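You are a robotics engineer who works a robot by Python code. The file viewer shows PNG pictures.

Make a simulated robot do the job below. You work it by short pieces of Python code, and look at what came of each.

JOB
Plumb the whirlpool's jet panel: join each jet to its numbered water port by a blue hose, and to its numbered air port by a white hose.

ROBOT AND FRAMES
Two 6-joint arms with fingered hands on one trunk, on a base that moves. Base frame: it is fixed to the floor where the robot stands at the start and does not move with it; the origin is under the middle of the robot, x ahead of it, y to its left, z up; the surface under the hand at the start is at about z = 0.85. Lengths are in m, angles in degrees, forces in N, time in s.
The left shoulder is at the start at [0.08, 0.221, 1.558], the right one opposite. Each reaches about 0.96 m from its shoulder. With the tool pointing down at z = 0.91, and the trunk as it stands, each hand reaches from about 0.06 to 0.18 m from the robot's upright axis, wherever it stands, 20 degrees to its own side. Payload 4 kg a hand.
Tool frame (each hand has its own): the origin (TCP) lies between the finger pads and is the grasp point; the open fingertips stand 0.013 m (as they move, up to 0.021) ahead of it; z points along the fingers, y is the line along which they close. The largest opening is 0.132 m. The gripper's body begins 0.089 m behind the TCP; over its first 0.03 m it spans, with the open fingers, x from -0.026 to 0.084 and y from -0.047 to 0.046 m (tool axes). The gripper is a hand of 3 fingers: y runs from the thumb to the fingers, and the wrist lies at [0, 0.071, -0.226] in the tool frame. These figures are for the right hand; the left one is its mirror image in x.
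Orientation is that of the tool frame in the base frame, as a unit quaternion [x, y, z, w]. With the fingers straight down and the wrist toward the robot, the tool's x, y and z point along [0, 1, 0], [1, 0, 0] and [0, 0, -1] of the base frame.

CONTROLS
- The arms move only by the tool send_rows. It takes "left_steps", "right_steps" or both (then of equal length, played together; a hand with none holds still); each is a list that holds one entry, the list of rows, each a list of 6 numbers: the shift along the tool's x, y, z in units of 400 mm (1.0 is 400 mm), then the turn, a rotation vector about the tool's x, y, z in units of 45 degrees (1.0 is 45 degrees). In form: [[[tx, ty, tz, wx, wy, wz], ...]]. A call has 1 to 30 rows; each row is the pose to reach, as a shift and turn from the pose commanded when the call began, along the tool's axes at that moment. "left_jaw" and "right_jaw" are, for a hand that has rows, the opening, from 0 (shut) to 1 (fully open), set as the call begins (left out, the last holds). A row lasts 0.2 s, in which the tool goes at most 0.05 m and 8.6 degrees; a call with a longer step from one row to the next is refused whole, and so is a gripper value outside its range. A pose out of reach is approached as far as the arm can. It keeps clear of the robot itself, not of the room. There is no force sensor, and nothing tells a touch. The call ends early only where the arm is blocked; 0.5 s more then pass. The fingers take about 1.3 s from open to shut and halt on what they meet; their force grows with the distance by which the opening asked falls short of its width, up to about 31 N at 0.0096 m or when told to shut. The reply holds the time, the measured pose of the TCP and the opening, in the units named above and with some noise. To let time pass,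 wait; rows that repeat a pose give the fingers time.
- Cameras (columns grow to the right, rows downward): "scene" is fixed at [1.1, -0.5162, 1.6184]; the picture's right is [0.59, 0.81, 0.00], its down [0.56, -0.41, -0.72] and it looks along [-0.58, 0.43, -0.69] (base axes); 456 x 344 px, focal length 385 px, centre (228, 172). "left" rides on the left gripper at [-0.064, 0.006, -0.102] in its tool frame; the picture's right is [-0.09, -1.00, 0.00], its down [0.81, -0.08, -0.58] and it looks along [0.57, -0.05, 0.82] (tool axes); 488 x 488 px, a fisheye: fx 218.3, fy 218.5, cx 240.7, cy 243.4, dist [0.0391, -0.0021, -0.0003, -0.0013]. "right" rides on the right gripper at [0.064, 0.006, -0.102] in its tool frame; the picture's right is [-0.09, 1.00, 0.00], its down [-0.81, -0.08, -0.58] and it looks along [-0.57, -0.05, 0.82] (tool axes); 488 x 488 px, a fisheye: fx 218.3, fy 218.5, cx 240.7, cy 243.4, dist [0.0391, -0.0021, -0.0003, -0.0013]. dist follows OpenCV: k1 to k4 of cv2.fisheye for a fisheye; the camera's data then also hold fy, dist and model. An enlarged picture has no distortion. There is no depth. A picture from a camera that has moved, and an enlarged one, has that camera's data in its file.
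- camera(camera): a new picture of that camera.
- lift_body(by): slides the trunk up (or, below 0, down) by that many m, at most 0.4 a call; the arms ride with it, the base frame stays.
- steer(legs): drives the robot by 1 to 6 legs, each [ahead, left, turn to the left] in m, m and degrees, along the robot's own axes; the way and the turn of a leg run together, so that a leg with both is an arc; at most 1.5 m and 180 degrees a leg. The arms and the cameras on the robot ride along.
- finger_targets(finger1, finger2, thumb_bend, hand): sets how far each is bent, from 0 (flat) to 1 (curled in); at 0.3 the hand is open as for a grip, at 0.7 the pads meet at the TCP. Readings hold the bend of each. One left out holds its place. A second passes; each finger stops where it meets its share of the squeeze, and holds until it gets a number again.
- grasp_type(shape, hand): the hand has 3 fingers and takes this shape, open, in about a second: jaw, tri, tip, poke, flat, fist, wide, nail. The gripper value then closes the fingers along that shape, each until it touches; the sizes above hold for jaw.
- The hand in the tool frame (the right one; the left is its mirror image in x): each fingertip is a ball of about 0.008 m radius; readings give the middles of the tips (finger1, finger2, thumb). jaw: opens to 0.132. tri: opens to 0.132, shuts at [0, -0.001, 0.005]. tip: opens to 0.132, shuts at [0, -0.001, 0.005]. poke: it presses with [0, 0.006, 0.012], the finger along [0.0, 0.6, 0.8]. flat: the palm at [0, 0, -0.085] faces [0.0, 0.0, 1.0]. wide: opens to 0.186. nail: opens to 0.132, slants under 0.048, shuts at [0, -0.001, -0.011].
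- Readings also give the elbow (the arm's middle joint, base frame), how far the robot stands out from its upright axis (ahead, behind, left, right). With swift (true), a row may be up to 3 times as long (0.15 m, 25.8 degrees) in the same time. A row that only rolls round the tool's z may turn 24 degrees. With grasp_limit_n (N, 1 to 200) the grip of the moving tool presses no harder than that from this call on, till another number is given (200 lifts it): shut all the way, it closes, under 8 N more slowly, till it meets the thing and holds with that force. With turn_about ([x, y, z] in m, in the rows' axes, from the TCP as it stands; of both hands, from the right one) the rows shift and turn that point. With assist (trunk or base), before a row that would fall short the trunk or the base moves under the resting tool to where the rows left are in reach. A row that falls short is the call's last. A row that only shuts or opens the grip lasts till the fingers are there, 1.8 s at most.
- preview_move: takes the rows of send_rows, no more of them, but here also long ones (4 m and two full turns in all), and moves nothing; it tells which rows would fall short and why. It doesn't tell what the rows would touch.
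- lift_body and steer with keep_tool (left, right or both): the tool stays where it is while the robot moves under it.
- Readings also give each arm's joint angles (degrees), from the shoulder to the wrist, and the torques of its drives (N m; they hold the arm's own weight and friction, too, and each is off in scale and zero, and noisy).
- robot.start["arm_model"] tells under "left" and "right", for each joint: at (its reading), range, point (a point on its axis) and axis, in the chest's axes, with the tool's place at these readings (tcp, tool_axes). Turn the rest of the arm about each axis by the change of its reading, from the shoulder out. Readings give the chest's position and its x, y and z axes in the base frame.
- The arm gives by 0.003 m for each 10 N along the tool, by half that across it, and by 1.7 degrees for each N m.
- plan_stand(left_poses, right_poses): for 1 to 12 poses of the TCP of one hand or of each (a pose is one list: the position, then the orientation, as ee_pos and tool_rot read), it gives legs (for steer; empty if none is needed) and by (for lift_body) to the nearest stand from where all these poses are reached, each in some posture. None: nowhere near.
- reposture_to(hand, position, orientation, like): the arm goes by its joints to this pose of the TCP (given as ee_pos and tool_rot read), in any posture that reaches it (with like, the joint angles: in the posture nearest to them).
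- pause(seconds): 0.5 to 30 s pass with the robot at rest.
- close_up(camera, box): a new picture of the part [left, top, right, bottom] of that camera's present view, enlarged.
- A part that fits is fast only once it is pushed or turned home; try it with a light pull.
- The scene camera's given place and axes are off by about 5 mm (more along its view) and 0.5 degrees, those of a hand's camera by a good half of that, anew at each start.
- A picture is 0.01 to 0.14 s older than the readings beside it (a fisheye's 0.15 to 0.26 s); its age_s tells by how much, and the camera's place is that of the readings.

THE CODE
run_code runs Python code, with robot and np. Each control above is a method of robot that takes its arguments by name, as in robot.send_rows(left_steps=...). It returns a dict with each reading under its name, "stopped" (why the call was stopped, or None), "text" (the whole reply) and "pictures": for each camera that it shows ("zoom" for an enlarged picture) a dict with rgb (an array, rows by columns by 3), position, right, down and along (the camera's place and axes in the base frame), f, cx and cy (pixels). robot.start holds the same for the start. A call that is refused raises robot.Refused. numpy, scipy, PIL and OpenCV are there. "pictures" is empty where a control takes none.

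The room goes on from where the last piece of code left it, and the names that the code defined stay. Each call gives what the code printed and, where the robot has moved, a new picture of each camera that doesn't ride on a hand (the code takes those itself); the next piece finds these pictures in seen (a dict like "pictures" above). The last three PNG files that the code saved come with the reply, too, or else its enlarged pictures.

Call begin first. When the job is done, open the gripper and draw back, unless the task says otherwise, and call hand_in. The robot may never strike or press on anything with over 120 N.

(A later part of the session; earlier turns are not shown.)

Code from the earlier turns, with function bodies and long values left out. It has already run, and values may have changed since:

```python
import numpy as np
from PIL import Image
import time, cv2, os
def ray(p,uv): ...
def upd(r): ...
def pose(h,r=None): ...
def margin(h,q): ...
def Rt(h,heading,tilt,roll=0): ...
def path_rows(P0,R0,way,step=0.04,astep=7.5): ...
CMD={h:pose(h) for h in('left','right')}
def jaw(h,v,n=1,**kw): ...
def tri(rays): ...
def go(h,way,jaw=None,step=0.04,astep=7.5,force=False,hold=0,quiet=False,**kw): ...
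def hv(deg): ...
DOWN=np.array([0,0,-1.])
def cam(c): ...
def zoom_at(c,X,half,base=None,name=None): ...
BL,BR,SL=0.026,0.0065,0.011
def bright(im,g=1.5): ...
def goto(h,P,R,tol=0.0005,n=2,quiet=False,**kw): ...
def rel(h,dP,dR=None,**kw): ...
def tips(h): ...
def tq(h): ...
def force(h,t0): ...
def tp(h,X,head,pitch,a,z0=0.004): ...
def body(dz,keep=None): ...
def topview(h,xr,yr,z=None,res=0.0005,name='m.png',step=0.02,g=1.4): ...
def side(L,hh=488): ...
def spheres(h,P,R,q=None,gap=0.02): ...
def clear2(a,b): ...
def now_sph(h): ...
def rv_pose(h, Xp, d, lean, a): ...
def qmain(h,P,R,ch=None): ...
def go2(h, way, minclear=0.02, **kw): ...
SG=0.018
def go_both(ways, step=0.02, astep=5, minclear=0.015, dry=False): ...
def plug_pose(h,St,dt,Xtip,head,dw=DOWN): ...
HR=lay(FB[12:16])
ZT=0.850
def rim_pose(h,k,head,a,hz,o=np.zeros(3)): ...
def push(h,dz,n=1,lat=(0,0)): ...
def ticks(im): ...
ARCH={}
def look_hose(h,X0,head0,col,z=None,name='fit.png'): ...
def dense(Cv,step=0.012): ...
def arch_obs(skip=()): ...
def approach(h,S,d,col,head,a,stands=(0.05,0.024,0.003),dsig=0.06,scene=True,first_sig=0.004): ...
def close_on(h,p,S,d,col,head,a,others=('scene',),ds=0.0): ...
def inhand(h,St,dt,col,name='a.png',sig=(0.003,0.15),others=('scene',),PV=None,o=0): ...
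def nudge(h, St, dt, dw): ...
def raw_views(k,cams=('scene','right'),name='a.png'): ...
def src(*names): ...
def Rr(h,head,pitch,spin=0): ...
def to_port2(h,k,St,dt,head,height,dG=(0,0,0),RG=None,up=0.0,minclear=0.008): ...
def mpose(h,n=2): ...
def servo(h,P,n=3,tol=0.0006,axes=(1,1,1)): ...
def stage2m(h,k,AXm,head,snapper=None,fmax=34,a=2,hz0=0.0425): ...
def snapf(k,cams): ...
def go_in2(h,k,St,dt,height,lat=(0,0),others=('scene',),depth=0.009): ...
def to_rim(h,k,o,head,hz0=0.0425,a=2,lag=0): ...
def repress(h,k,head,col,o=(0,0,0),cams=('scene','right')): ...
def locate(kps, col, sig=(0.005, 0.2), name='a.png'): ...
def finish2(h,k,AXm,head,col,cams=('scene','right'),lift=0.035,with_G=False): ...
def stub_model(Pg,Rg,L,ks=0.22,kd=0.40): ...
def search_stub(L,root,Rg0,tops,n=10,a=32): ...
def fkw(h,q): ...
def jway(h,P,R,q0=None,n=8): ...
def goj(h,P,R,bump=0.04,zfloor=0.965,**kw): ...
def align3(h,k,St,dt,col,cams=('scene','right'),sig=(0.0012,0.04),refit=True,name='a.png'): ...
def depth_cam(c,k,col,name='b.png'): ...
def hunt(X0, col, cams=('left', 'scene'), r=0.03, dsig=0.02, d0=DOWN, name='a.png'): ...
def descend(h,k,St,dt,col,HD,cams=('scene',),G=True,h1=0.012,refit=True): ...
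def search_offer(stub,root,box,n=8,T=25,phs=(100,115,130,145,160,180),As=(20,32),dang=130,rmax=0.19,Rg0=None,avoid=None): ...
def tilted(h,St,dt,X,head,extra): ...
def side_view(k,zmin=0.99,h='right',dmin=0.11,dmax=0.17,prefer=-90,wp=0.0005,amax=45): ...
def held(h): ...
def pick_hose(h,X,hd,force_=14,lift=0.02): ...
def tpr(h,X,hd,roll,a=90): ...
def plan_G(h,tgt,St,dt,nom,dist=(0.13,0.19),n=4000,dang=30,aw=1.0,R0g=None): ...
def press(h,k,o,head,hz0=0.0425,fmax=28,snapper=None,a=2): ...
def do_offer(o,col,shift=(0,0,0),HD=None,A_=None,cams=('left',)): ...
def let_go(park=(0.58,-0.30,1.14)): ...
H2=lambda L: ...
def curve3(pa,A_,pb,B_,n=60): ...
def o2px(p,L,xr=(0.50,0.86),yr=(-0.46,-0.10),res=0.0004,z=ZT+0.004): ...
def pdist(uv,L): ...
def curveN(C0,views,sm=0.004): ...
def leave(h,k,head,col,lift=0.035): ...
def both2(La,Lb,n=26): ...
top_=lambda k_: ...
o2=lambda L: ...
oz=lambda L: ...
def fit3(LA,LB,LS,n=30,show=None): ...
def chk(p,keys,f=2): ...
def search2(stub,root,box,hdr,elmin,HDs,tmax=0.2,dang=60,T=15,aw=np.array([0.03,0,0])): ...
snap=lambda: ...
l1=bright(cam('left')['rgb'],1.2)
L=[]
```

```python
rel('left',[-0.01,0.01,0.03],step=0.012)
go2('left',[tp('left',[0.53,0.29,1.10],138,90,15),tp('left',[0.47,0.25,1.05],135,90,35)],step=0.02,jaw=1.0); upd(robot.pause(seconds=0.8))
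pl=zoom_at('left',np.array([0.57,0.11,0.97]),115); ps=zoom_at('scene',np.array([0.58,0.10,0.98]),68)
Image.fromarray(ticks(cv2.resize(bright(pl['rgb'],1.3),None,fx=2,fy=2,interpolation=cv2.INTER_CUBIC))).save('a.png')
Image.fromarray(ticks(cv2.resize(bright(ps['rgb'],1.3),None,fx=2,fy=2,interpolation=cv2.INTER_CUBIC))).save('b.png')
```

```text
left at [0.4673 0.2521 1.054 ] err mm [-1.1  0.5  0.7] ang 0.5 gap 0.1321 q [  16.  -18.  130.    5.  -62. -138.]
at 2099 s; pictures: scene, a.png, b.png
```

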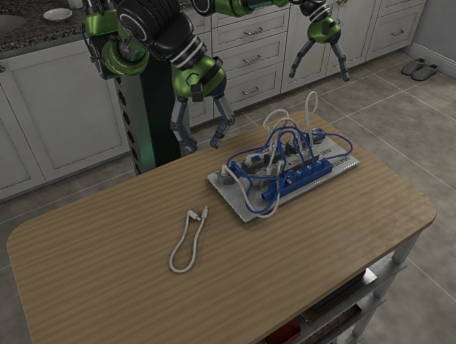

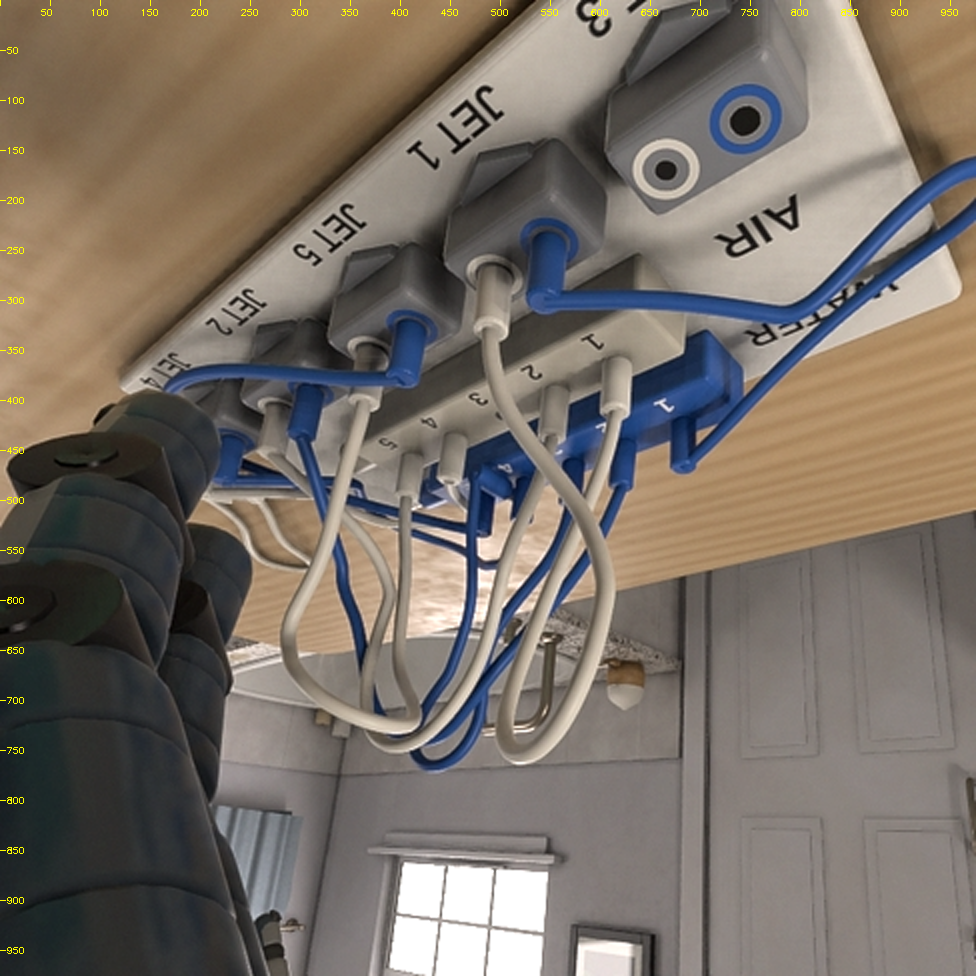

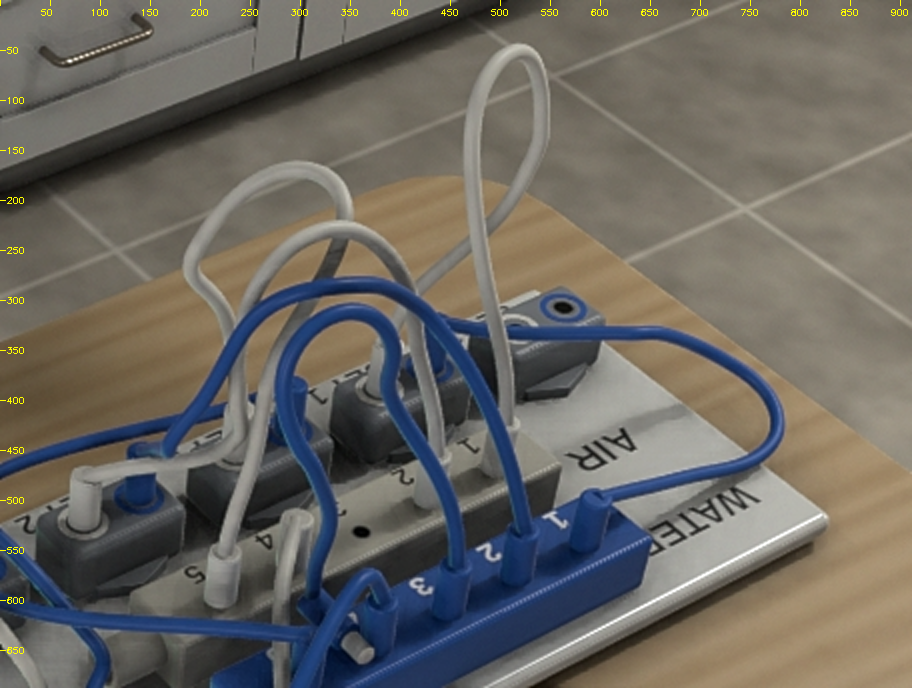

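```python
w1=both2([(384,342),(405,305),(440,270),(490,222),(530,170),(544,110),(535,62),(515,50),(488,75),(473,130),(475,210),(488,290),(503,360),(507,428)],
         [(490,335),(505,400),(545,460),(590,520),(605,585),(590,660),(555,725),(525,755),(505,735),(510,680),(540,605),(575,535),(600,470),(613,415)])
w5=both2([(236,405),(228,330),(210,295),(191,270),(203,230),(245,188),(295,167),(330,180),(346,210),(330,265),(295,325),(265,390),(245,480),(224,553)],
         [(362,405),(345,480),(322,560),(295,615),(290,660),(315,700),(365,720),(405,724),(413,710),(401,660),(402,580),(406,498)])
w2=both2([(438,455),(428,380),(415,305),(390,255),(345,228),(295,242),(255,285),(238,330),(232,400),(232,440),(200,460),(140,466),(87,473)],
         [(552,437),(530,510),(503,590),(485,660),(455,710),(420,738),(390,746),(368,728),(370,680),(385,620),(383,570),(350,520),(310,480),(275,455)])
ARCH['A1']=np.vstack([HR['J1a'],top_('J1a'),w1,top_('A1'),HR['A1']]); ARCH['A5']=np.vstack([HR['J5a'],w5,top_('A5'),HR['A5']]); ARCH['A2']=np.vstack([HR['A2'],w2,top_('J2a'),HR['J2a']])
ARCH['W1']=np.array([HR['J1w'],top_('J1w'),[0.58,0.215,0.915],[0.60,0.27,0.90],[0.63,0.28,0.89],[0.645,0.24,0.895],top_('W1'),HR['W1']])
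def per(sl): return {a:round(float(clear2(sl,(dense(ARCH[a]),np.full(len(dense(ARCH[a])),0.003)))),3) for a in ('A1','A2','A5','W2','W3')}
for H_ in (130,145,160,175,190):
    for a in (18,28):
        P,R=rv_pose('left',HR['A3']+[0,0,0.02],DOWN,hv(H_),a); q=qmain('left',P,R); print(H_,a,round(margin('left',q)),per(spheres('left',P,R,q,0.006)))
    P,R=rim_pose('left','A3',H_,2,0.035); q=qmain('left',P,R); print(H_,'rim',round(margin('left',q)),per(spheres('left',P,R,q,0.006)))
```

```text
len 0.306 [[0.509, 0.147, 0.929], [0.518, 0.147, 0.949], [0.527, 0.156, 0.968], [0.533, 0.168, 0.987], [0.536, 0.179, 1.008], [0.537, 0.18, 1.033], [0.538, 0.169, 1.057], [0.538, 0.149, 1.069], [0.546, 0.131, 1.054], [0.556, 0.123, 1.033], [0.565, 0.122, 1.01], [0.574, 0.124, 0.986], [0.581, 0.127, 0.963]]
len 0.324 [[0.513, 0.051, 0.928], [0.515, 0.044, 0.953], [0.516, 0.037, 0.978], [0.517, 0.025, 1.001], [0.516, 0.023, 1.024], [0.516, 0.043, 1.041], [0.534, 0.057, 1.052], [0.558, 0.052, 1.048], [0.565, 0.037, 1.029], [0.572, 0.017, 1.014], [0.582, -0.002, 1.0], [0.584, -0.009, 0.976], [0.581, -0.011, 0.95]]
len 0.346 [[0.581, 0.1, 0.924], [0.581, 0.092, 0.95], [0.58, 0.085, 0.977], [0.581, 0.075, 1.003], [0.582, 0.064, 1.028], [0.574, 0.048, 1.049], [0.565, 0.024, 1.054], [0.57, -0.001, 1.043], [0.576, -0.013, 1.02], [0.576, -0.011, 0.993], [0.565, 0.001, 0.971], [0.548, -0.0, 0.949], [0.526, -0.005, 0.933]]
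130 18 53 {'A1': -0.025, 'A2': -0.001, 'A5': -0.004, 'W2': 0.003, 'W3': 0.03}
130 28 56 {'A1': -0.029, 'A2': -0.004, 'A5': 0.007, 'W2': 0.011, 'W3': 0.032}
130 rim 39 {'A1': -0.004, 'A2': -0.021, 'A5': -0.022, 'W2': -0.007, 'W3': 0.023}
145 18 44 {'A1': -0.02, 'A2': -0.007, 'A5': -0.013, 'W2': 0.012, 'W3': 0.035}
145 28 53 {'A1': -0.016, 'A2': -0.01, 'A5': -0.001, 'W2': 0.022, 'W3': 0.035}
145 rim 30 {'A1': 0.009, 'A2': -0.022, 'A5': -0.024, 'W2': -0.009, 'W3': 0.024}
160 18 33 {'A1': -0.011, 'A2': -0.008, 'A5': -0.024, 'W2': 0.014, 'W3': 0.033}
160 28 41 {'A1': -0.002, 'A2': -0.007, 'A5': -0.007, 'W2': 0.021, 'W3': 0.033}
160 rim 21 {'A1': -0.0, 'A2': -0.024, 'A5': -0.024, 'W2': -0.011, 'W3': 0.019}
175 18 22 {'A1': 0.0, 'A2': -0.003, 'A5': -0.035, 'W2': 0.013, 'W3': 0.03}
175 28 28 {'A1': 0.012, 'A2': -0.002, 'A5': -0.021, 'W2': 0.015, 'W3': 0.031}
175 rim 13 {'A1': -0.008, 'A2': -0.026, 'A5': -0.024, 'W2': -0.012, 'W3': 0.011}
190 18 13 {'A1': 0.011, 'A2': -0.004, 'A5': -0.043, 'W2': 0.011, 'W3': 0.026}
190 28 17 {'A1': 0.025, 'A2': 0.004, 'A5': -0.034, 'W2': 0.012, 'W3': 0.029}
190 rim 5 {'A1': -0.001, 'A2': -0.027, 'A5': -0.023, 'W2': -0.014, 'W3': 0.004}
at 2099 s; pictures: none, as the robot has not moved
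```

```python
for hd in (-45,-30,-15):
    print(hd,[(lambda q:None if q is None else round(margin('right',q)))(qmain('right',Pn,Rt('right',hd,tl))) for tl in (-20,-35,-50) for Pn in (np.array([0.63,0.045,1.12]),np.array([0.60,0.10,1.27]))])
go2('left',tp('left',[0.45,0.27,1.12],145,90,35),step=0.025,jaw=0.25)
goj('right',np.array([0.58,-0.28,1.03]),Rt('right',-10,25),jaw=1.0)
upd(robot.pause(seconds=0.8))
pA=topview('right',(0.48,0.76),(-0.42,-0.14),res=0.0004)
```

```text
-45 [8, -6, 8, -5, 10, -3]
-30 [22, 6, 22, 2, None, 0]
-15 [20, 9, 21, 10, None, 12]
left at [0.4468 0.2721 1.1217] err mm [-1.3  0.8 -1.6] ang 0.6 gap 0.0466 q [  17.  -17.  142.   -4.  -74. -129.]
right at [ 0.5823 -0.2775  1.0301] err mm [2.3 2.5 0.1] ang 0.5 gap 0.1312 q [ 16.   6. 106.  42. -91.  84.]
at 2103 s; pictures: scene, m.png
```

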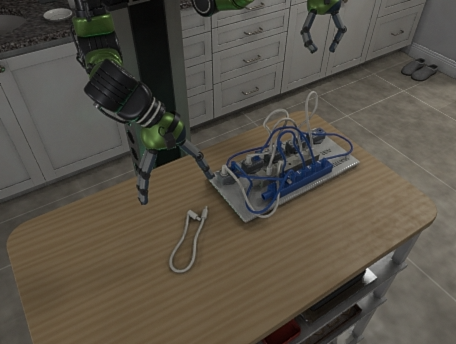

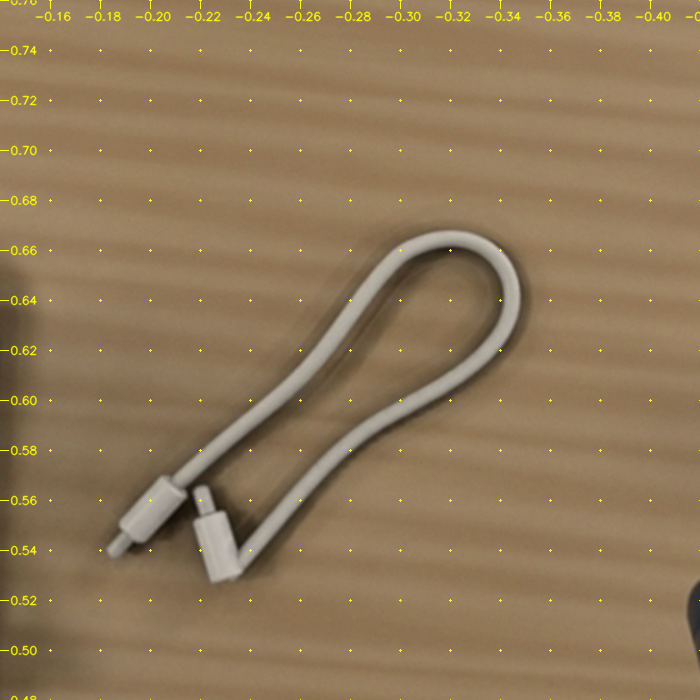

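```python
body(-0.03)
X=np.array([0.626,-0.2715,0.858]); P,R=tp('right',X+[0,0,0.045],-37,0,90); q=qmain('right',*tp('right',X-[0,0,0.012],-37,0,90)); print(np.round(q),margin('right',q))
goj('right',P,R,jaw=0.2,zfloor=0.88,bump=0.01); upd(robot.pause(seconds=0.6))
pB=zoom_at('right',X,90)
Image.fromarray(ticks(cv2.resize(bright(pB['rgb'],1.3),None,fx=2,fy=2,interpolation=cv2.INTER_CUBIC))).save('a.png')
```

```text
chest [0.0022, 0.0006, 1.4812] None
[ 12.  23.   0.  60.  39. -69. 105.] 45.83421215460571
right at [ 0.6273 -0.2718  0.9068] err mm [ 1.3 -0.3 -0.2] ang 0.4 gap 0.0265 q [ 12.  21.  74.  36. -78. 112.]
at 2107 s; pictures: scene, a.png
```

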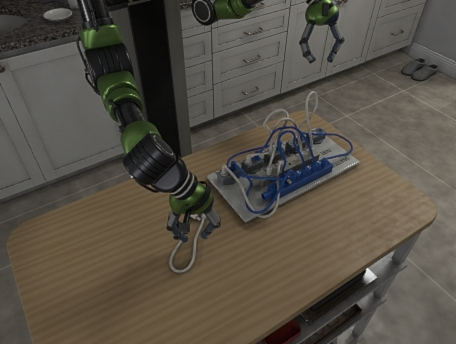

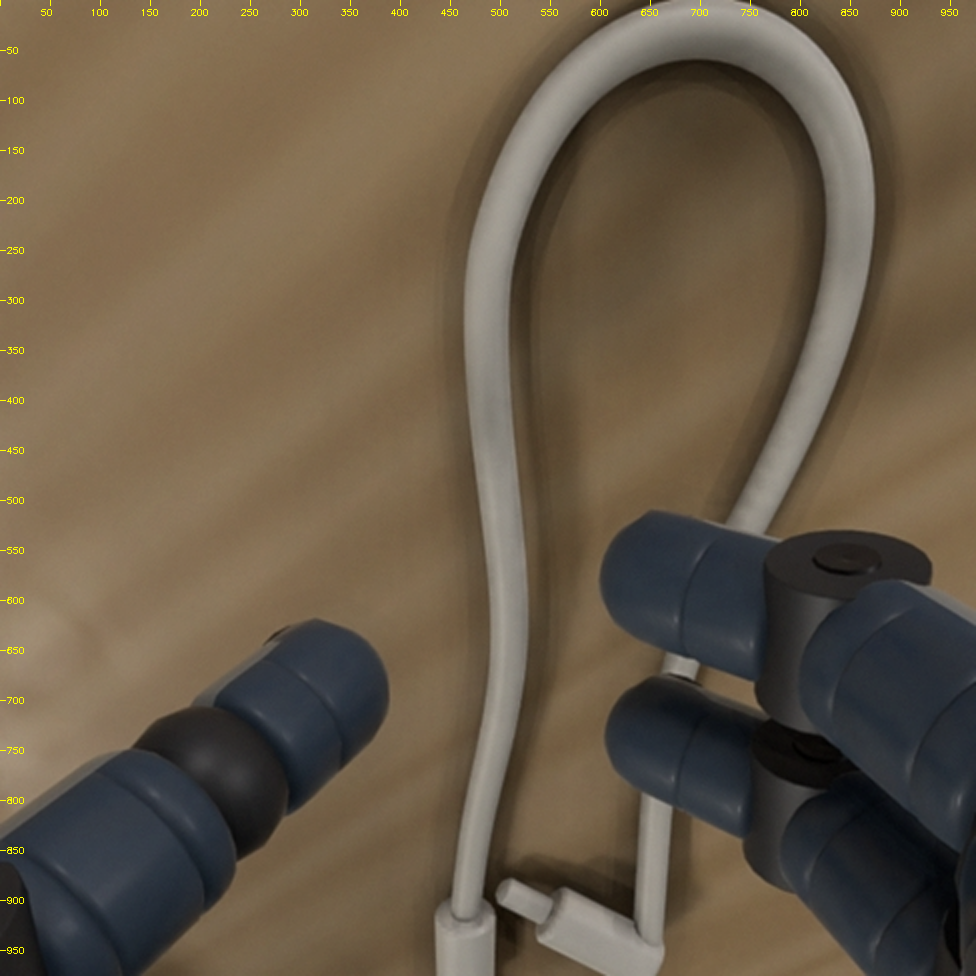

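```python
Xh,hd=look_hose('right',[0.634,-0.277],-37,'w',z=0.857)
X=np.array([Xh[0],Xh[1],ZT+0.010]); P,R=tp('right',X,hd,0,90)
go2('right',(P+[0,0,0.025],R),jaw=0.012/0.132,quiet=True)
goto('right',P+[0,0,0.005],R,step=0.012,quiet=True); t0=tq('right')
for i in range(7):
    push('right',0.002); F=force('right',t0)[2]; z=tips('right')[:,2]; print(i,round(float(F),1),np.round(z,4))
    if F>9 and z.mean()<0.8605 or F>14: break
im0=bright(zoom_at('right',X,70)['rgb'],1.3)
jaw('right',0.0,n=8,grasp_limit_n=11); print('closed %.4f'%held('right'),np.round(tips('right'),4))
rel('right',[0,0,0.018],step=0.008); print('lifted %.4f'%held('right'))
Image.fromarray(side([im0,bright(zoom_at('right',pose('right')[0],70)['rgb'],1.3)])).save('a.png')
```

```text
hose [ 0.6325 -0.279   0.857 ] heading -37.0 score 1.59
0 2.6 [0.8622 0.8618 0.8625]
1 2.8 [0.8597 0.8593 0.86  ]
2 7.9 [0.8595 0.8591 0.8598]
3 11.8 [0.8594 0.8586 0.8601]
closed 0.0192 [[ 0.6366 -0.2893  0.8595]
 [ 0.6182 -0.2749  0.8591]
 [ 0.639  -0.2668  0.8615]]
lifted 0.0186
at 2116 s; pictures: scene, fit.png, a.png
```

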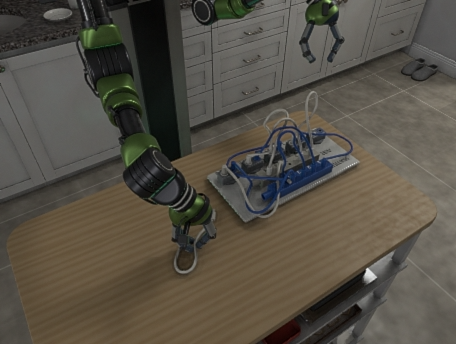

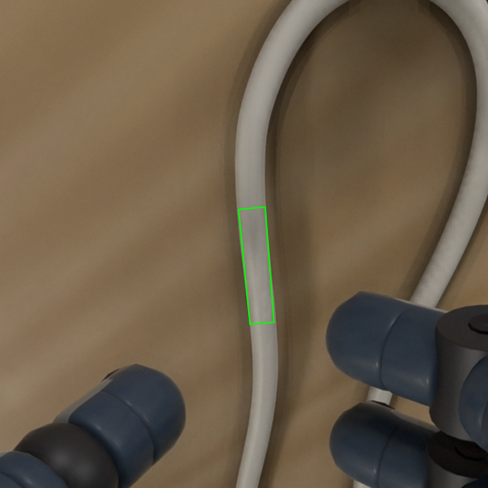

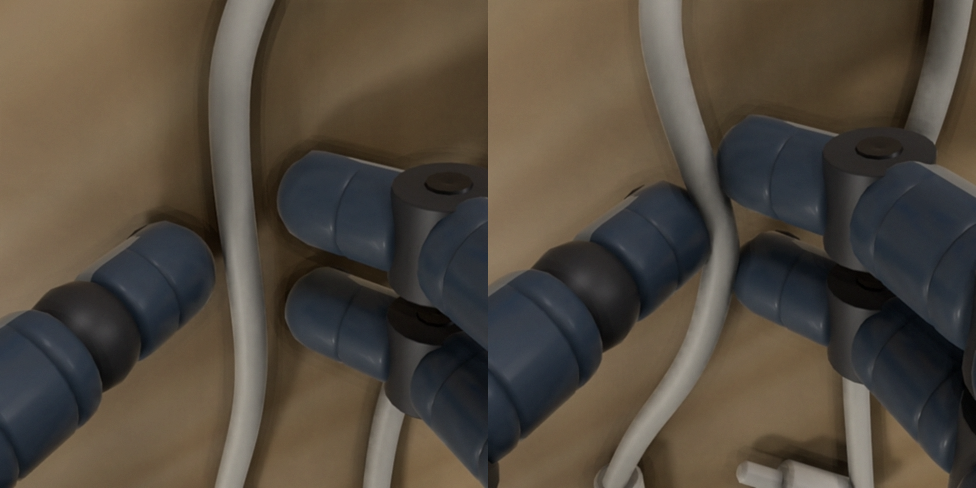

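```python
go2('right',(np.array([0.63,-0.275,0.98]),Rt('right',-35,0)),step=0.012,astep=3,quiet=True); body(0.03)
W=[(np.array([0.64,-0.26,1.10]),Rt('right',-35,-5)),(np.array([0.66,-0.22,1.20]),Rt('right',-35,-10))]
for w in W: q=qmain('right',*w); print(np.round(q),margin('right',q))
go2('right',W,step=0.012,astep=3); upd(robot.pause(seconds=2)); print('%.4f'%held('right'))
Pg,Rg=pose('right'); X0=Pg+[-0.03,-0.02,-0.15]
s2=zoom_at('scene',Pg+[-0.02,0.0,-0.10],70); pr=zoom_at('right',X0,120)
Image.fromarray(side([ticks(bright(s2['rgb'],1.3)),ticks(bright(pr['rgb'],1.3))])).save('a.png')
```

```text
chest [0.0033, 0.0001, 1.5117] None
[ 11.  31.   0.  85.  39. -99. 128.] 15.911000720662202
[   8.   42.    0.   83.   41. -107.  140.] 8.099241492049103
right at [ 0.6626 -0.219   1.2013] err mm [2.6 1.  1.3] ang 0.3 gap 0.0 q [   8.   42.   84.   42. -108.  140.]
0.0183
at 2128 s; pictures: scene, a.png
```

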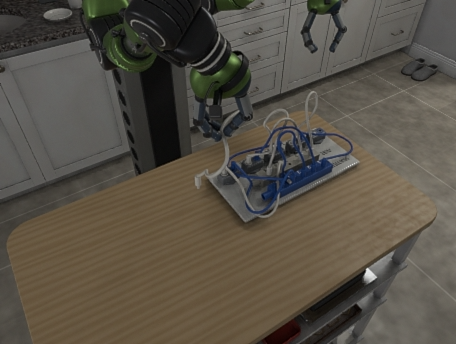

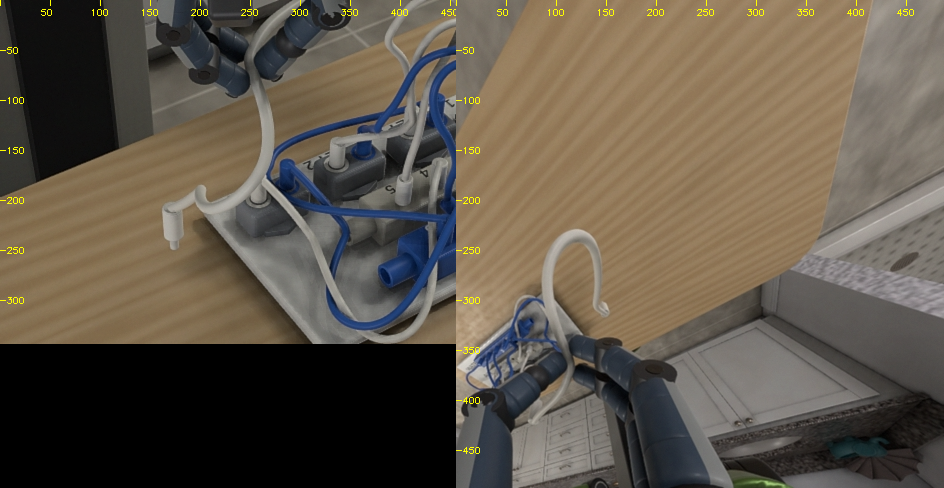

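```python
e=tri([ray(s2,(173,208)),ray(pr,(148,310))]); print(e,e[0]-Pg); top=e[0]; S0=top-[0,0,BL]; col='w'; HD=160; A_=35; ao=arch_obs()
P,R=rv_pose('left',S0-SG*DOWN,DOWN,hv(HD),A_)
W=[tp('left',[0.45,0.08,1.16],150,90,40),tp('left',[0.48,-0.10,1.13],158,90,38),(P+0.08*hv(HD),R)]
print([(round(float(clear2(spheres('left',P_,R_,qmain('left',P_,R_),0.04),ao)),3),round(margin('left',qmain('left',P_,R_)))) for P_,R_ in path_rows(*CMD['left'],W,0.04,10)])
q=qmain('left',P,R); print(round(margin('left',q)),clear2(spheres('left',P,R,q,0.03),now_sph('right')))
```

```text
(array([ 0.601 , -0.2358,  1.0463]), [0.1, 0.1]) [-0.0616 -0.0167 -0.1549]
[(0.111, 3), (0.101, 2), (0.094, 2), (0.098, 3), (0.112, 4), (0.105, 9), (0.097, 14), (0.101, 13), (0.114, 10), (0.124, 8), (0.121, 10), (0.125, 11), (0.129, 14), (0.13, 16)]
25 -0.04834366712807675
at 2128 s; pictures: none, as the robot has not moved
```

```python
relp=top-Pg; Rg0=CMD['right'][1]
for Pn in ([0.66,-0.22,1.20],[0.70,-0.15,1.21],[0.72,-0.05,1.27],[0.66,0.0,1.29],[0.66,0.10,1.29],[0.55,0.0,1.27]):
    Pn=np.array(Pn); qg=qmain('right',Pn,Rg0)
    if qg is None: print(Pn,None); continue
    sg=spheres('right',Pn,Rg0,qg,0); r=[]
    for H_ in (115,130,145,160):
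        P,R=rv_pose('left',Pn+relp-[0,0,BL-SG],DOWN,hv(H_),35); q=qmain('left',P,R); sl=spheres('left',P,R,q,0.03); r.append((H_,round(margin('left',q)),round(float(clear2(sl,sg)),3),round(float(clear2(sl,ao)),3)))
    print(Pn,round(margin('right',qg)),r,'plug-arch %.3f'%clear2(((Pn+relp-[0,0,0.03])[None],np.array([0.01])),ao))
for Pn in ([0.635,0.06,1.105],[0.65,0.05,1.10]):
    Pn=np.array(Pn); qg=qmain('right',Pn,Rg0); sg=spheres('right',Pn,Rg0,qg,0)
    for P,R in (rv_pose('left',HR['A3']+[0,0,0.02],DOWN,hv(160),18),rim_pose('left','A3',160,2,0.04)):
        print(Pn,round(margin('right',qg)),round(float(clear2(spheres('left',P,R,qmain('left',P,R),0.02),sg)),3),round(float(clear2(sg,ao)),3))
```

```text
[ 0.66 -0.22  1.2 ] 8 [(115, 56, 0.029, 0.11), (130, 46, -0.006, 0.133), (145, 35, -0.035, 0.132), (160, 25, -0.049, 0.131)] plug-arch 0.139
[ 0.7  -0.15  1.21] 15 [(115, 57, 0.053, 0.046), (130, 48, 0.03, 0.068), (145, 38, -0.001, 0.088), (160, 27, -0.022, 0.084)] plug-arch 0.092
[ 0.72 -0.05  1.27] 18 [(115, 49, 0.053, 0.062), (130, 43, 0.051, 0.066), (145, 34, 0.021, 0.07), (160, 24, -0.009, 0.072)] plug-arch 0.065
[0.66 0.   1.29] 12 [(115, 37, 0.053, 0.057), (130, 36, 0.05, 0.057), (145, 29, 0.016, 0.057), (160, 19, -0.021, 0.056)] plug-arch 0.039
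[0.66 0.1  1.29] 10 [(115, 32, 0.053, 0.064), (130, 30, 0.062, 0.062), (145, 30, 0.051, 0.06), (160, 23, 0.018, 0.058)] plug-arch 0.057
[0.55 0.   1.27] 3 [(115, 21, 0.053, 0.065), (130, 21, 0.047, 0.064), (145, 23, 0.015, 0.062), (160, 12, -0.023, 0.062)] plug-arch 0.064
[0.635 0.06  1.105] 19 0.045 0.048
[0.635 0.06  1.105] 19 -0.011 0.048
[0.65 0.05 1.1 ] 22 0.06 0.048
[0.65 0.05 1.1 ] 22 0.002 0.048
at 2128 s; pictures: none, as the robot has not moved
```

```python
go2('right',(np.array([0.70,-0.15,1.21]),Rg0),step=0.012)
HD=124; S0=pose('right')[0]+relp-[0,0,BL]; P,R=rv_pose('left',S0-SG*DOWN,DOWN,hv(HD),A_)
W=[tp('left',[0.50,0.12,1.17],135,90,40),tp('left',[0.56,-0.03,1.14],126,90,38),(P+0.055*hv(HD),R)]
print([round(float(clear2(spheres('left',P_,R_,qmain('left',P_,R_),0.04),ao)),3) for P_,R_ in path_rows(*CMD['left'],W,0.04,10)])
go2('left',W,step=0.025,jaw=0.25); upd(robot.pause(seconds=1.0))
S,d=hunt(S0,col,r=0.01)
S,d,p=approach('left',S,d,col,HD,A_,stands=(0.035,0.016,0.003),dsig=0.02)
```

```text
right at [ 0.7013 -0.1494  1.2116] err mm [1.3 0.6 1.6] ang 0.3 gap 0.0 q [   1.   47.   75.   38. -101.  143.]
[0.109, 0.099, 0.088, 0.083, 0.09, 0.089, 0.09, 0.084, 0.077, 0.073, 0.056, 0.048, 0.049, 0.042]
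left at [ 0.6101 -0.1152  1.0521] err mm [-0.5  1.4  0.1] ang 0.2 gap 0.0339 q [-34.  16.  93. -28. -66. -98.]
S [ 0.6377 -0.1637  1.0291] d [-0.0149 -0.0094 -0.9998] [0.57 0.58] from G [-0.063  -0.0134 -0.1808]
0.035 [ 0.6369 -0.1642  1.0283] [-0.01 -0.01 -1.  ] moved [-0.8 -0.5 -0.8] [0.64 0.6 ]
0.016 [ 0.638  -0.1645  1.0281] [-0.01  0.   -1.  ] moved [ 1.1 -0.3 -0.2] [0.63 0.56 0.64]
0.003 [ 0.6383 -0.165   1.0283] [-0.01  0.   -1.  ] moved [ 0.3 -0.5  0.2] [0.61 0.58 0.64]
in tool (array([0.0023, 0.0029, 0.0054]), array([-0.573 , -0.0022,  0.8195]))
at 2141 s; pictures: scene, a.png
```

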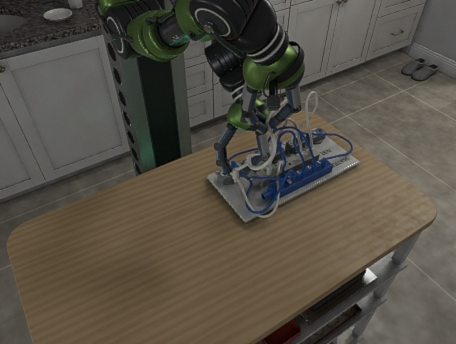

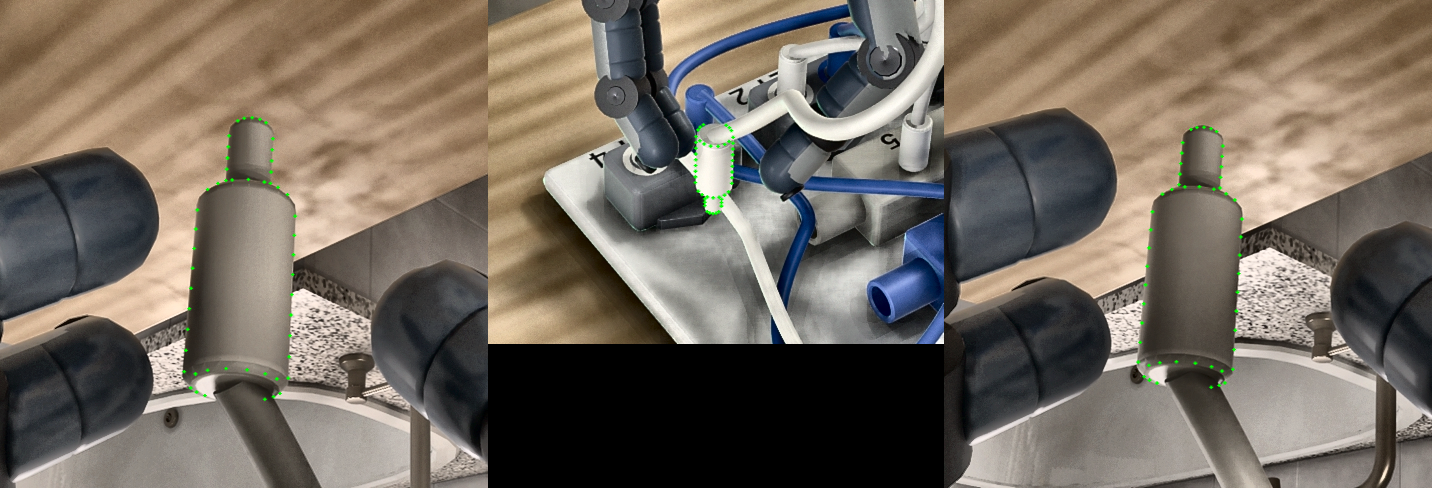

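```python
St,dt,PV=close_on('left',p,S,d,col,HD,A_,ds=0)
k='A3'
for H_ in (150,158,166):
    tgt=plug_pose('left',St,dt,HR[k],H_); q=qmain('left',*tgt); print(H_,round(margin('left',q)),per(spheres('left',*tgt,q,0.005)))
```

```text
[[-0.0115, 0.0108, 0.0053], [0.0122, 0.0071, 0.0052], [-0.0005, -0.0123, 0.0035]] 0.0048
in hand: shoulder [-6.7 -0.5 19.5] dir [-0.356 -0.159  0.921] tip [-11.   -2.4  30.5] a 21 s 16.0 q [0.52 0.32] sh [array([-0.7,  0.2,  0.7])]
150 43 {'A1': -0.035, 'A2': -0.008, 'A5': 0.005, 'W2': 0.017, 'W3': 0.033}
158 39 {'A1': -0.029, 'A2': -0.008, 'A5': 0.002, 'W2': 0.02, 'W3': 0.031}
166 34 {'A1': -0.023, 'A2': -0.007, 'A5': -0.003, 'W2': 0.021, 'W3': 0.03}
at 2146 s; pictures: scene, a.png
```

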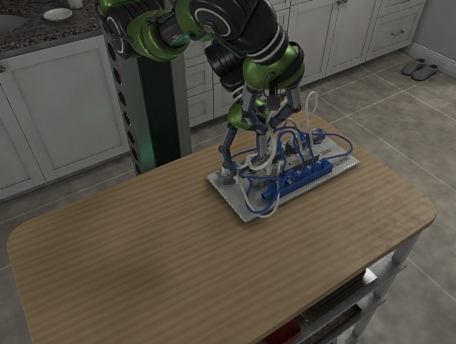

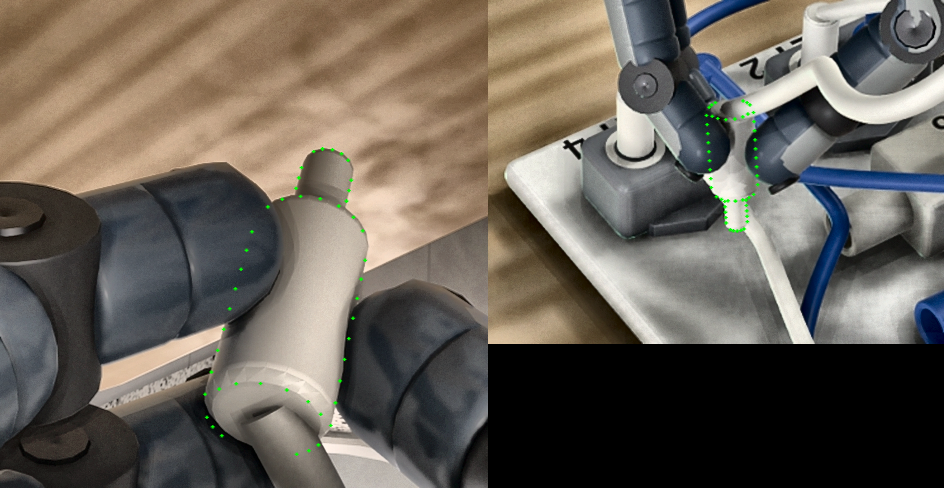

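```python
def plugs_obs(skip=()):
    C_=[HR[a]+[0,0,z] for a in HR if a not in ('A3','J3a','J3w')+tuple(skip) for z in (0.008,0.016,0.0215)]; return np.array(C_),np.full(len(C_),0.0065)
def fingers(P,R,yt=0.0125):
    out=[]
    for x,sg in((0.012,1),(-0.012,1),(0,-1)):
        for t in np.linspace(0,1,12): out.append(P+R@[x,sg*(yt+(0.05-yt)*t),0.004-0.041*t])
    return np.array(out),np.full(len(out),0.0085)
for H_ in (130,140,150,165,180,190,200):
    tg=plug_pose('left',St,dt,HR[k]-[0,0,0.007],H_); q=qmain('left',*tg); F_=fingers(*tg); po=plugs_obs()
    print(H_,round(margin('left',q)),'thumb %.4f fingers %.4f'%(clear2((F_[0][24:],F_[1][24:]),po),clear2((F_[0][:24],F_[1][:24]),po)),per(spheres('left',*tg,q,0.005)))
def mk(L): return [{'left':plug_pose('left',St,dt,X,H_),'right':(np.array(X)+dg,Rt('right',gh,gt))} for X,H_,dg,gh,gt in L]
PATH=[([0.63,-0.14,1.03],126,[0.06,0.01,0.235],-35,-10),([0.60,-0.06,1.085],135,[0.07,0.01,0.235],-30,-8),([0.56,0.03,1.09],150,[0.075,0.01,0.232],-28,-8),([0.535,0.085,1.075],165,[0.085,0.0,0.228],-25,-10),([0.545,0.08,1.0],182,[0.085,0.0,0.228],-25,-20),([0.562,0.073,0.94],190,[0.07,0,0.235],-25,-28)]
for i in range(1,len(PATH)+1):
    try: go_both(mk(PATH[:i]),step=0.012,astep=4,dry=True,minclear=-1)
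    except Exception as e_: print(i,e_); break
```

```text
130 53 thumb 0.0105 fingers 0.0068 {'A1': -0.037, 'A2': 0.001, 'A5': 0.014, 'W2': 0.003, 'W3': 0.029}
140 49 thumb 0.0061 fingers 0.0073 {'A1': -0.036, 'A2': -0.004, 'A5': 0.009, 'W2': 0.012, 'W3': 0.033}
150 44 thumb 0.0016 fingers 0.0078 {'A1': -0.036, 'A2': -0.009, 'A5': 0.006, 'W2': 0.017, 'W3': 0.035}
165 35 thumb -0.0032 fingers 0.0094 {'A1': -0.022, 'A2': -0.009, 'A5': -0.003, 'W2': 0.019, 'W3': 0.031}
180 26 thumb -0.0027 fingers 0.0093 {'A1': -0.009, 'A2': -0.002, 'A5': -0.014, 'W2': 0.02, 'W3': 0.029}
190 20 thumb -0.0001 fingers 0.0057 {'A1': 0.0, 'A2': 0.001, 'A5': -0.021, 'W2': 0.018, 'W3': 0.027}
200 14 thumb 0.0036 fingers 0.0027 {'A1': 0.009, 'A2': 0.005, 'A5': -0.029, 'W2': 0.019, 'W3': 0.022}
both: rows 5 clear 0.036 margin 9 {'left': [-33.0, 32.0, 76.0, -21.0, -79.0, -107.0], 'right': [-1.0, 50.0, 79.0, 38.0, -106.0, 148.0]}
both: rows 14 clear 0.024 margin 6 {'left': [-29.0, 25.0, 97.0, -23.0, -93.0, -108.0], 'right': [-9.0, 54.0, 82.0, 37.0, -109.0, 153.0]}
both: rows 23 clear 0.022 margin 6 {'left': [-24.0, 16.0, 113.0, -28.0, -103.0, -103.0], 'right': [-19.0, 53.0, 85.0, 33.0, -108.0, 158.0]}
both: rows 29 clear 0.022 margin 6 {'left': [-21.0, 9.0, 118.0, -34.0, -107.0, -95.0], 'right': [-23.0, 52.0, 82.0, 33.0, -105.0, 159.0]}
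both: rows 36 clear 0.022 margin 6 {'left': [-24.0, 8.0, 106.0, -38.0, -106.0, -72.0], 'right': [-19.0, 50.0, 71.0, 41.0, -98.0, 156.0]}
both: rows 42 clear 0.022 margin 6 {'left': [-25.0, 10.0, 93.0, -37.0, -103.0, -58.0], 'right': [-17.0, 50.0, 60.0, 46.0, -94.0, 152.0]}
at 2146 s; pictures: none, as the robot has not moved
```

```python
body(0.04); HD=194
PATH=[([0.63,-0.14,1.06],126,[0.06,0.01,0.235],-35,-10),([0.60,-0.06,1.09],135,[0.07,0.01,0.235],-30,-10),([0.56,0.03,1.095],150,[0.075,0.01,0.232],-28,-10),([0.535,0.09,1.08],168,[0.085,0.0,0.228],-25,-12),([0.54,0.088,1.01],186,[0.085,0.0,0.228],-25,-20),([0.56,0.076,0.94],HD,[0.07,0,0.235],-25,-28)]
go_both(mk(PATH),step=0.012,astep=4,dry=True)
L=[]
go_both(mk(PATH[:1]),step=0.008,astep=3); print('%.4f'%held('right')); St,dt,PV=inhand('left',St,dt,col,name=None)
go_both(mk(PATH[1:4]),step=0.012,astep=4); upd(robot.pause(seconds=0.6)); print('%.4f'%held('right'))
St,dt,PV=inhand('left',St,dt,col)
Image.fromarray(side([bright(cam('left')['rgb'],1.3),bright(zoom_at('scene',np.array([0.57,0.07,1.12]),80)['rgb'],1.3)])).save('b.png')
```

```text
chest [0.005, -0.0019, 1.549] None
both: rows 41 clear 0.032 margin 8 {'left': [-25.0, 10.0, 87.0, -36.0, -100.0, -51.0], 'right': [-17.0, 48.0, 56.0, 46.0, -90.0, 149.0]}
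both: rows 7 clear 0.039 margin 10 {'left': [-33.0, 32.0, 75.0, -21.0, -77.0, -106.0], 'right': [-1.0, 50.0, 79.0, 38.0, -105.0, 148.0]}
0.0183
in hand: shoulder [-6.6 -0.5 19.8] dir [-0.333 -0.145  0.932] tip [-10.6  -2.2  30.9] a 20 s 16.2 q [0.57 0.38] sh [array([0.2, 1.4, 0.7])]
both: rows 23 clear 0.025 margin 8 {'left': [-21.0, 8.0, 114.0, -35.0, -105.0, -90.0], 'right': [-22.0, 50.0, 80.0, 34.0, -102.0, 158.0]}
0.0192
in hand: shoulder [-6.9 -0.5 19.3] dir [-0.341 -0.148  0.928] tip [-11.   -2.3  30.5] a 20 s 15.8 q [0.58 0.38] sh [array([-0.7,  0.3,  0.8])]
at 2157 s; pictures: scene, a.png, b.png
```

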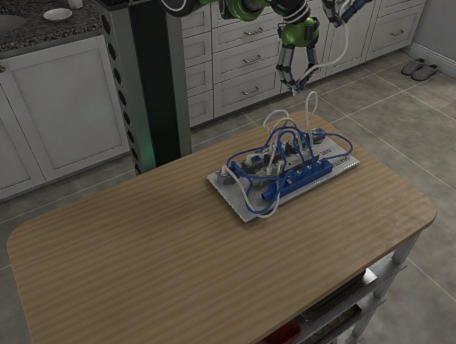

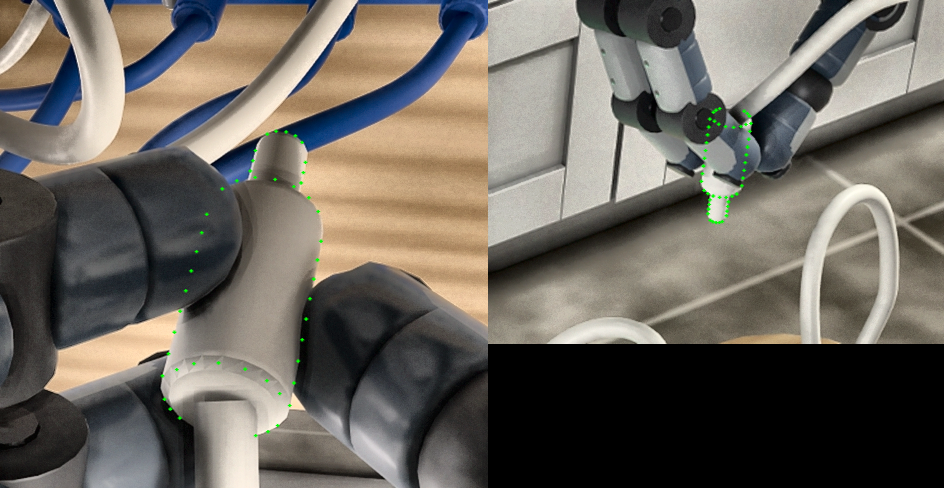

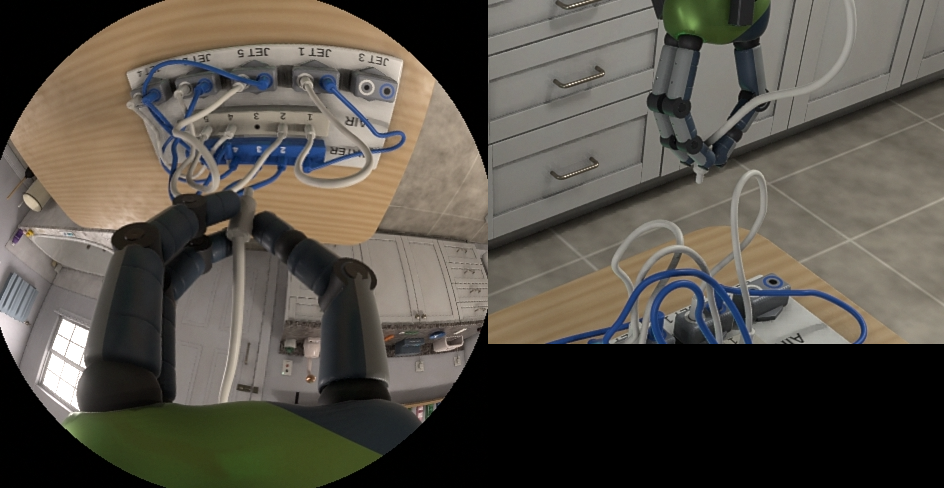

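```python
PATH2=[([0.535,0.092,1.05],178,[0.06,0.005,0.252],-25,-16),([0.54,0.09,1.005],188,[0.05,0.005,0.257],-25,-22),([0.55,0.082,0.965],HD,[0.048,0.005,0.257],-25,-28),([0.568,0.072,0.925],HD,[0.045,0.005,0.257],-25,-30)]
go_both(mk(PATH2),step=0.012,astep=4,dry=True,minclear=0.0)
L=[]
for w in PATH2[:2]:
    go_both(mk([w]),step=0.008,astep=3,minclear=0.008); print('%.4f'%held('right'))
    L+=[bright(cam('left')['rgb'],1.3),side([bright(zoom_at('scene',np.array([0.57,0.07,1.05]),65)['rgb'],1.3)])]
Image.fromarray(np.vstack([np.hstack(L[:2]),np.hstack(L[2:])])).save('b.png')
```

```text
both: rows 15 clear 0.030 margin 8 {'left': [-25.0, 13.0, 81.0, -36.0, -99.0, -49.0], 'right': [-17.0, 46.0, 61.0, 47.0, -93.0, 152.0]}
both: rows 4 clear 0.030 margin 9 {'left': [-23.0, 7.0, 110.0, -38.0, -106.0, -78.0], 'right': [-23.0, 48.0, 83.0, 37.0, -103.0, 161.0]}
0.0192
both: rows 6 clear 0.032 margin 8 {'left': [-24.0, 8.0, 101.0, -38.0, -107.0, -64.0], 'right': [-21.0, 45.0, 79.0, 42.0, -100.0, 161.0]}
0.0183
at 2161 s; pictures: scene, b.png
```

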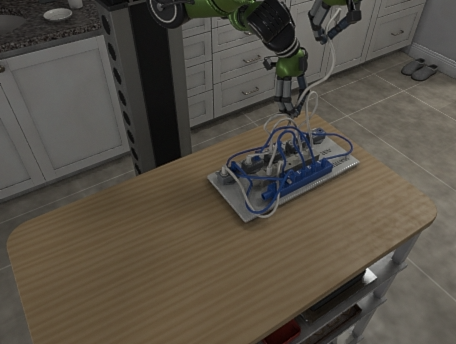

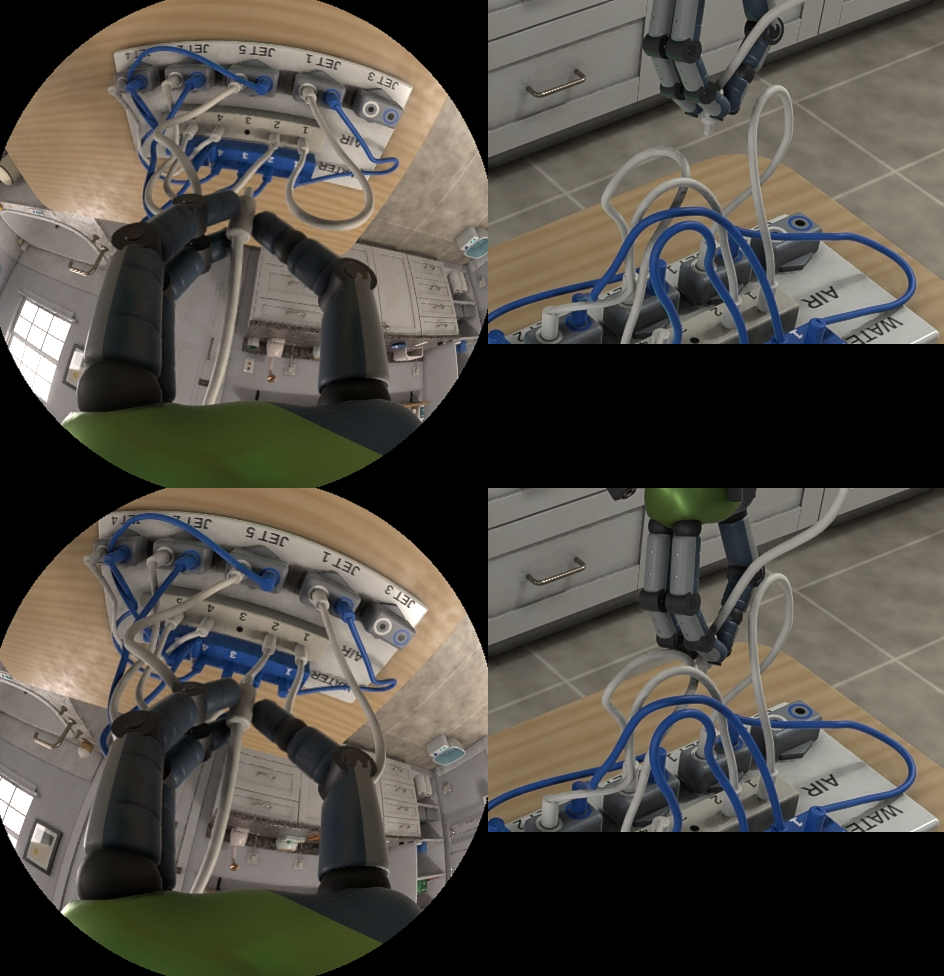

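```python
L=[]
for w in PATH2[2:]:
    go_both(mk([w]),step=0.008,astep=3,minclear=0.008); print('%.4f'%held('right'))
    L+=[bright(cam('left')['rgb'],1.3),side([bright(zoom_at('scene',np.array([0.57,0.06,1.0]),50)['rgb'],1.3)])]
Image.fromarray(np.vstack([np.hstack(L[:2]),np.hstack(L[2:])])).save('b.png')
St,dt,PV=inhand('left',St,dt,col)
```

```text
both: rows 6 clear 0.035 margin 9 {'left': [-25.0, 10.0, 92.0, -37.0, -105.0, -54.0], 'right': [-19.0, 45.0, 70.0, 46.0, -97.0, 158.0]}
0.0183
both: rows 6 clear 0.033 margin 11 {'left': [-25.0, 13.0, 81.0, -36.0, -99.0, -49.0], 'right': [-17.0, 46.0, 61.0, 47.0, -93.0, 152.0]}
0.0183
in hand: shoulder [-6.4 -0.5 19.9] dir [-0.3   -0.151  0.942] tip [-10.   -2.4  31.2] a 18 s 16.1 q [0.63 0.22] sh [array([-0.2,  0.1,  0.3])]
at 2165 s; pictures: scene, b.png, a.png
```

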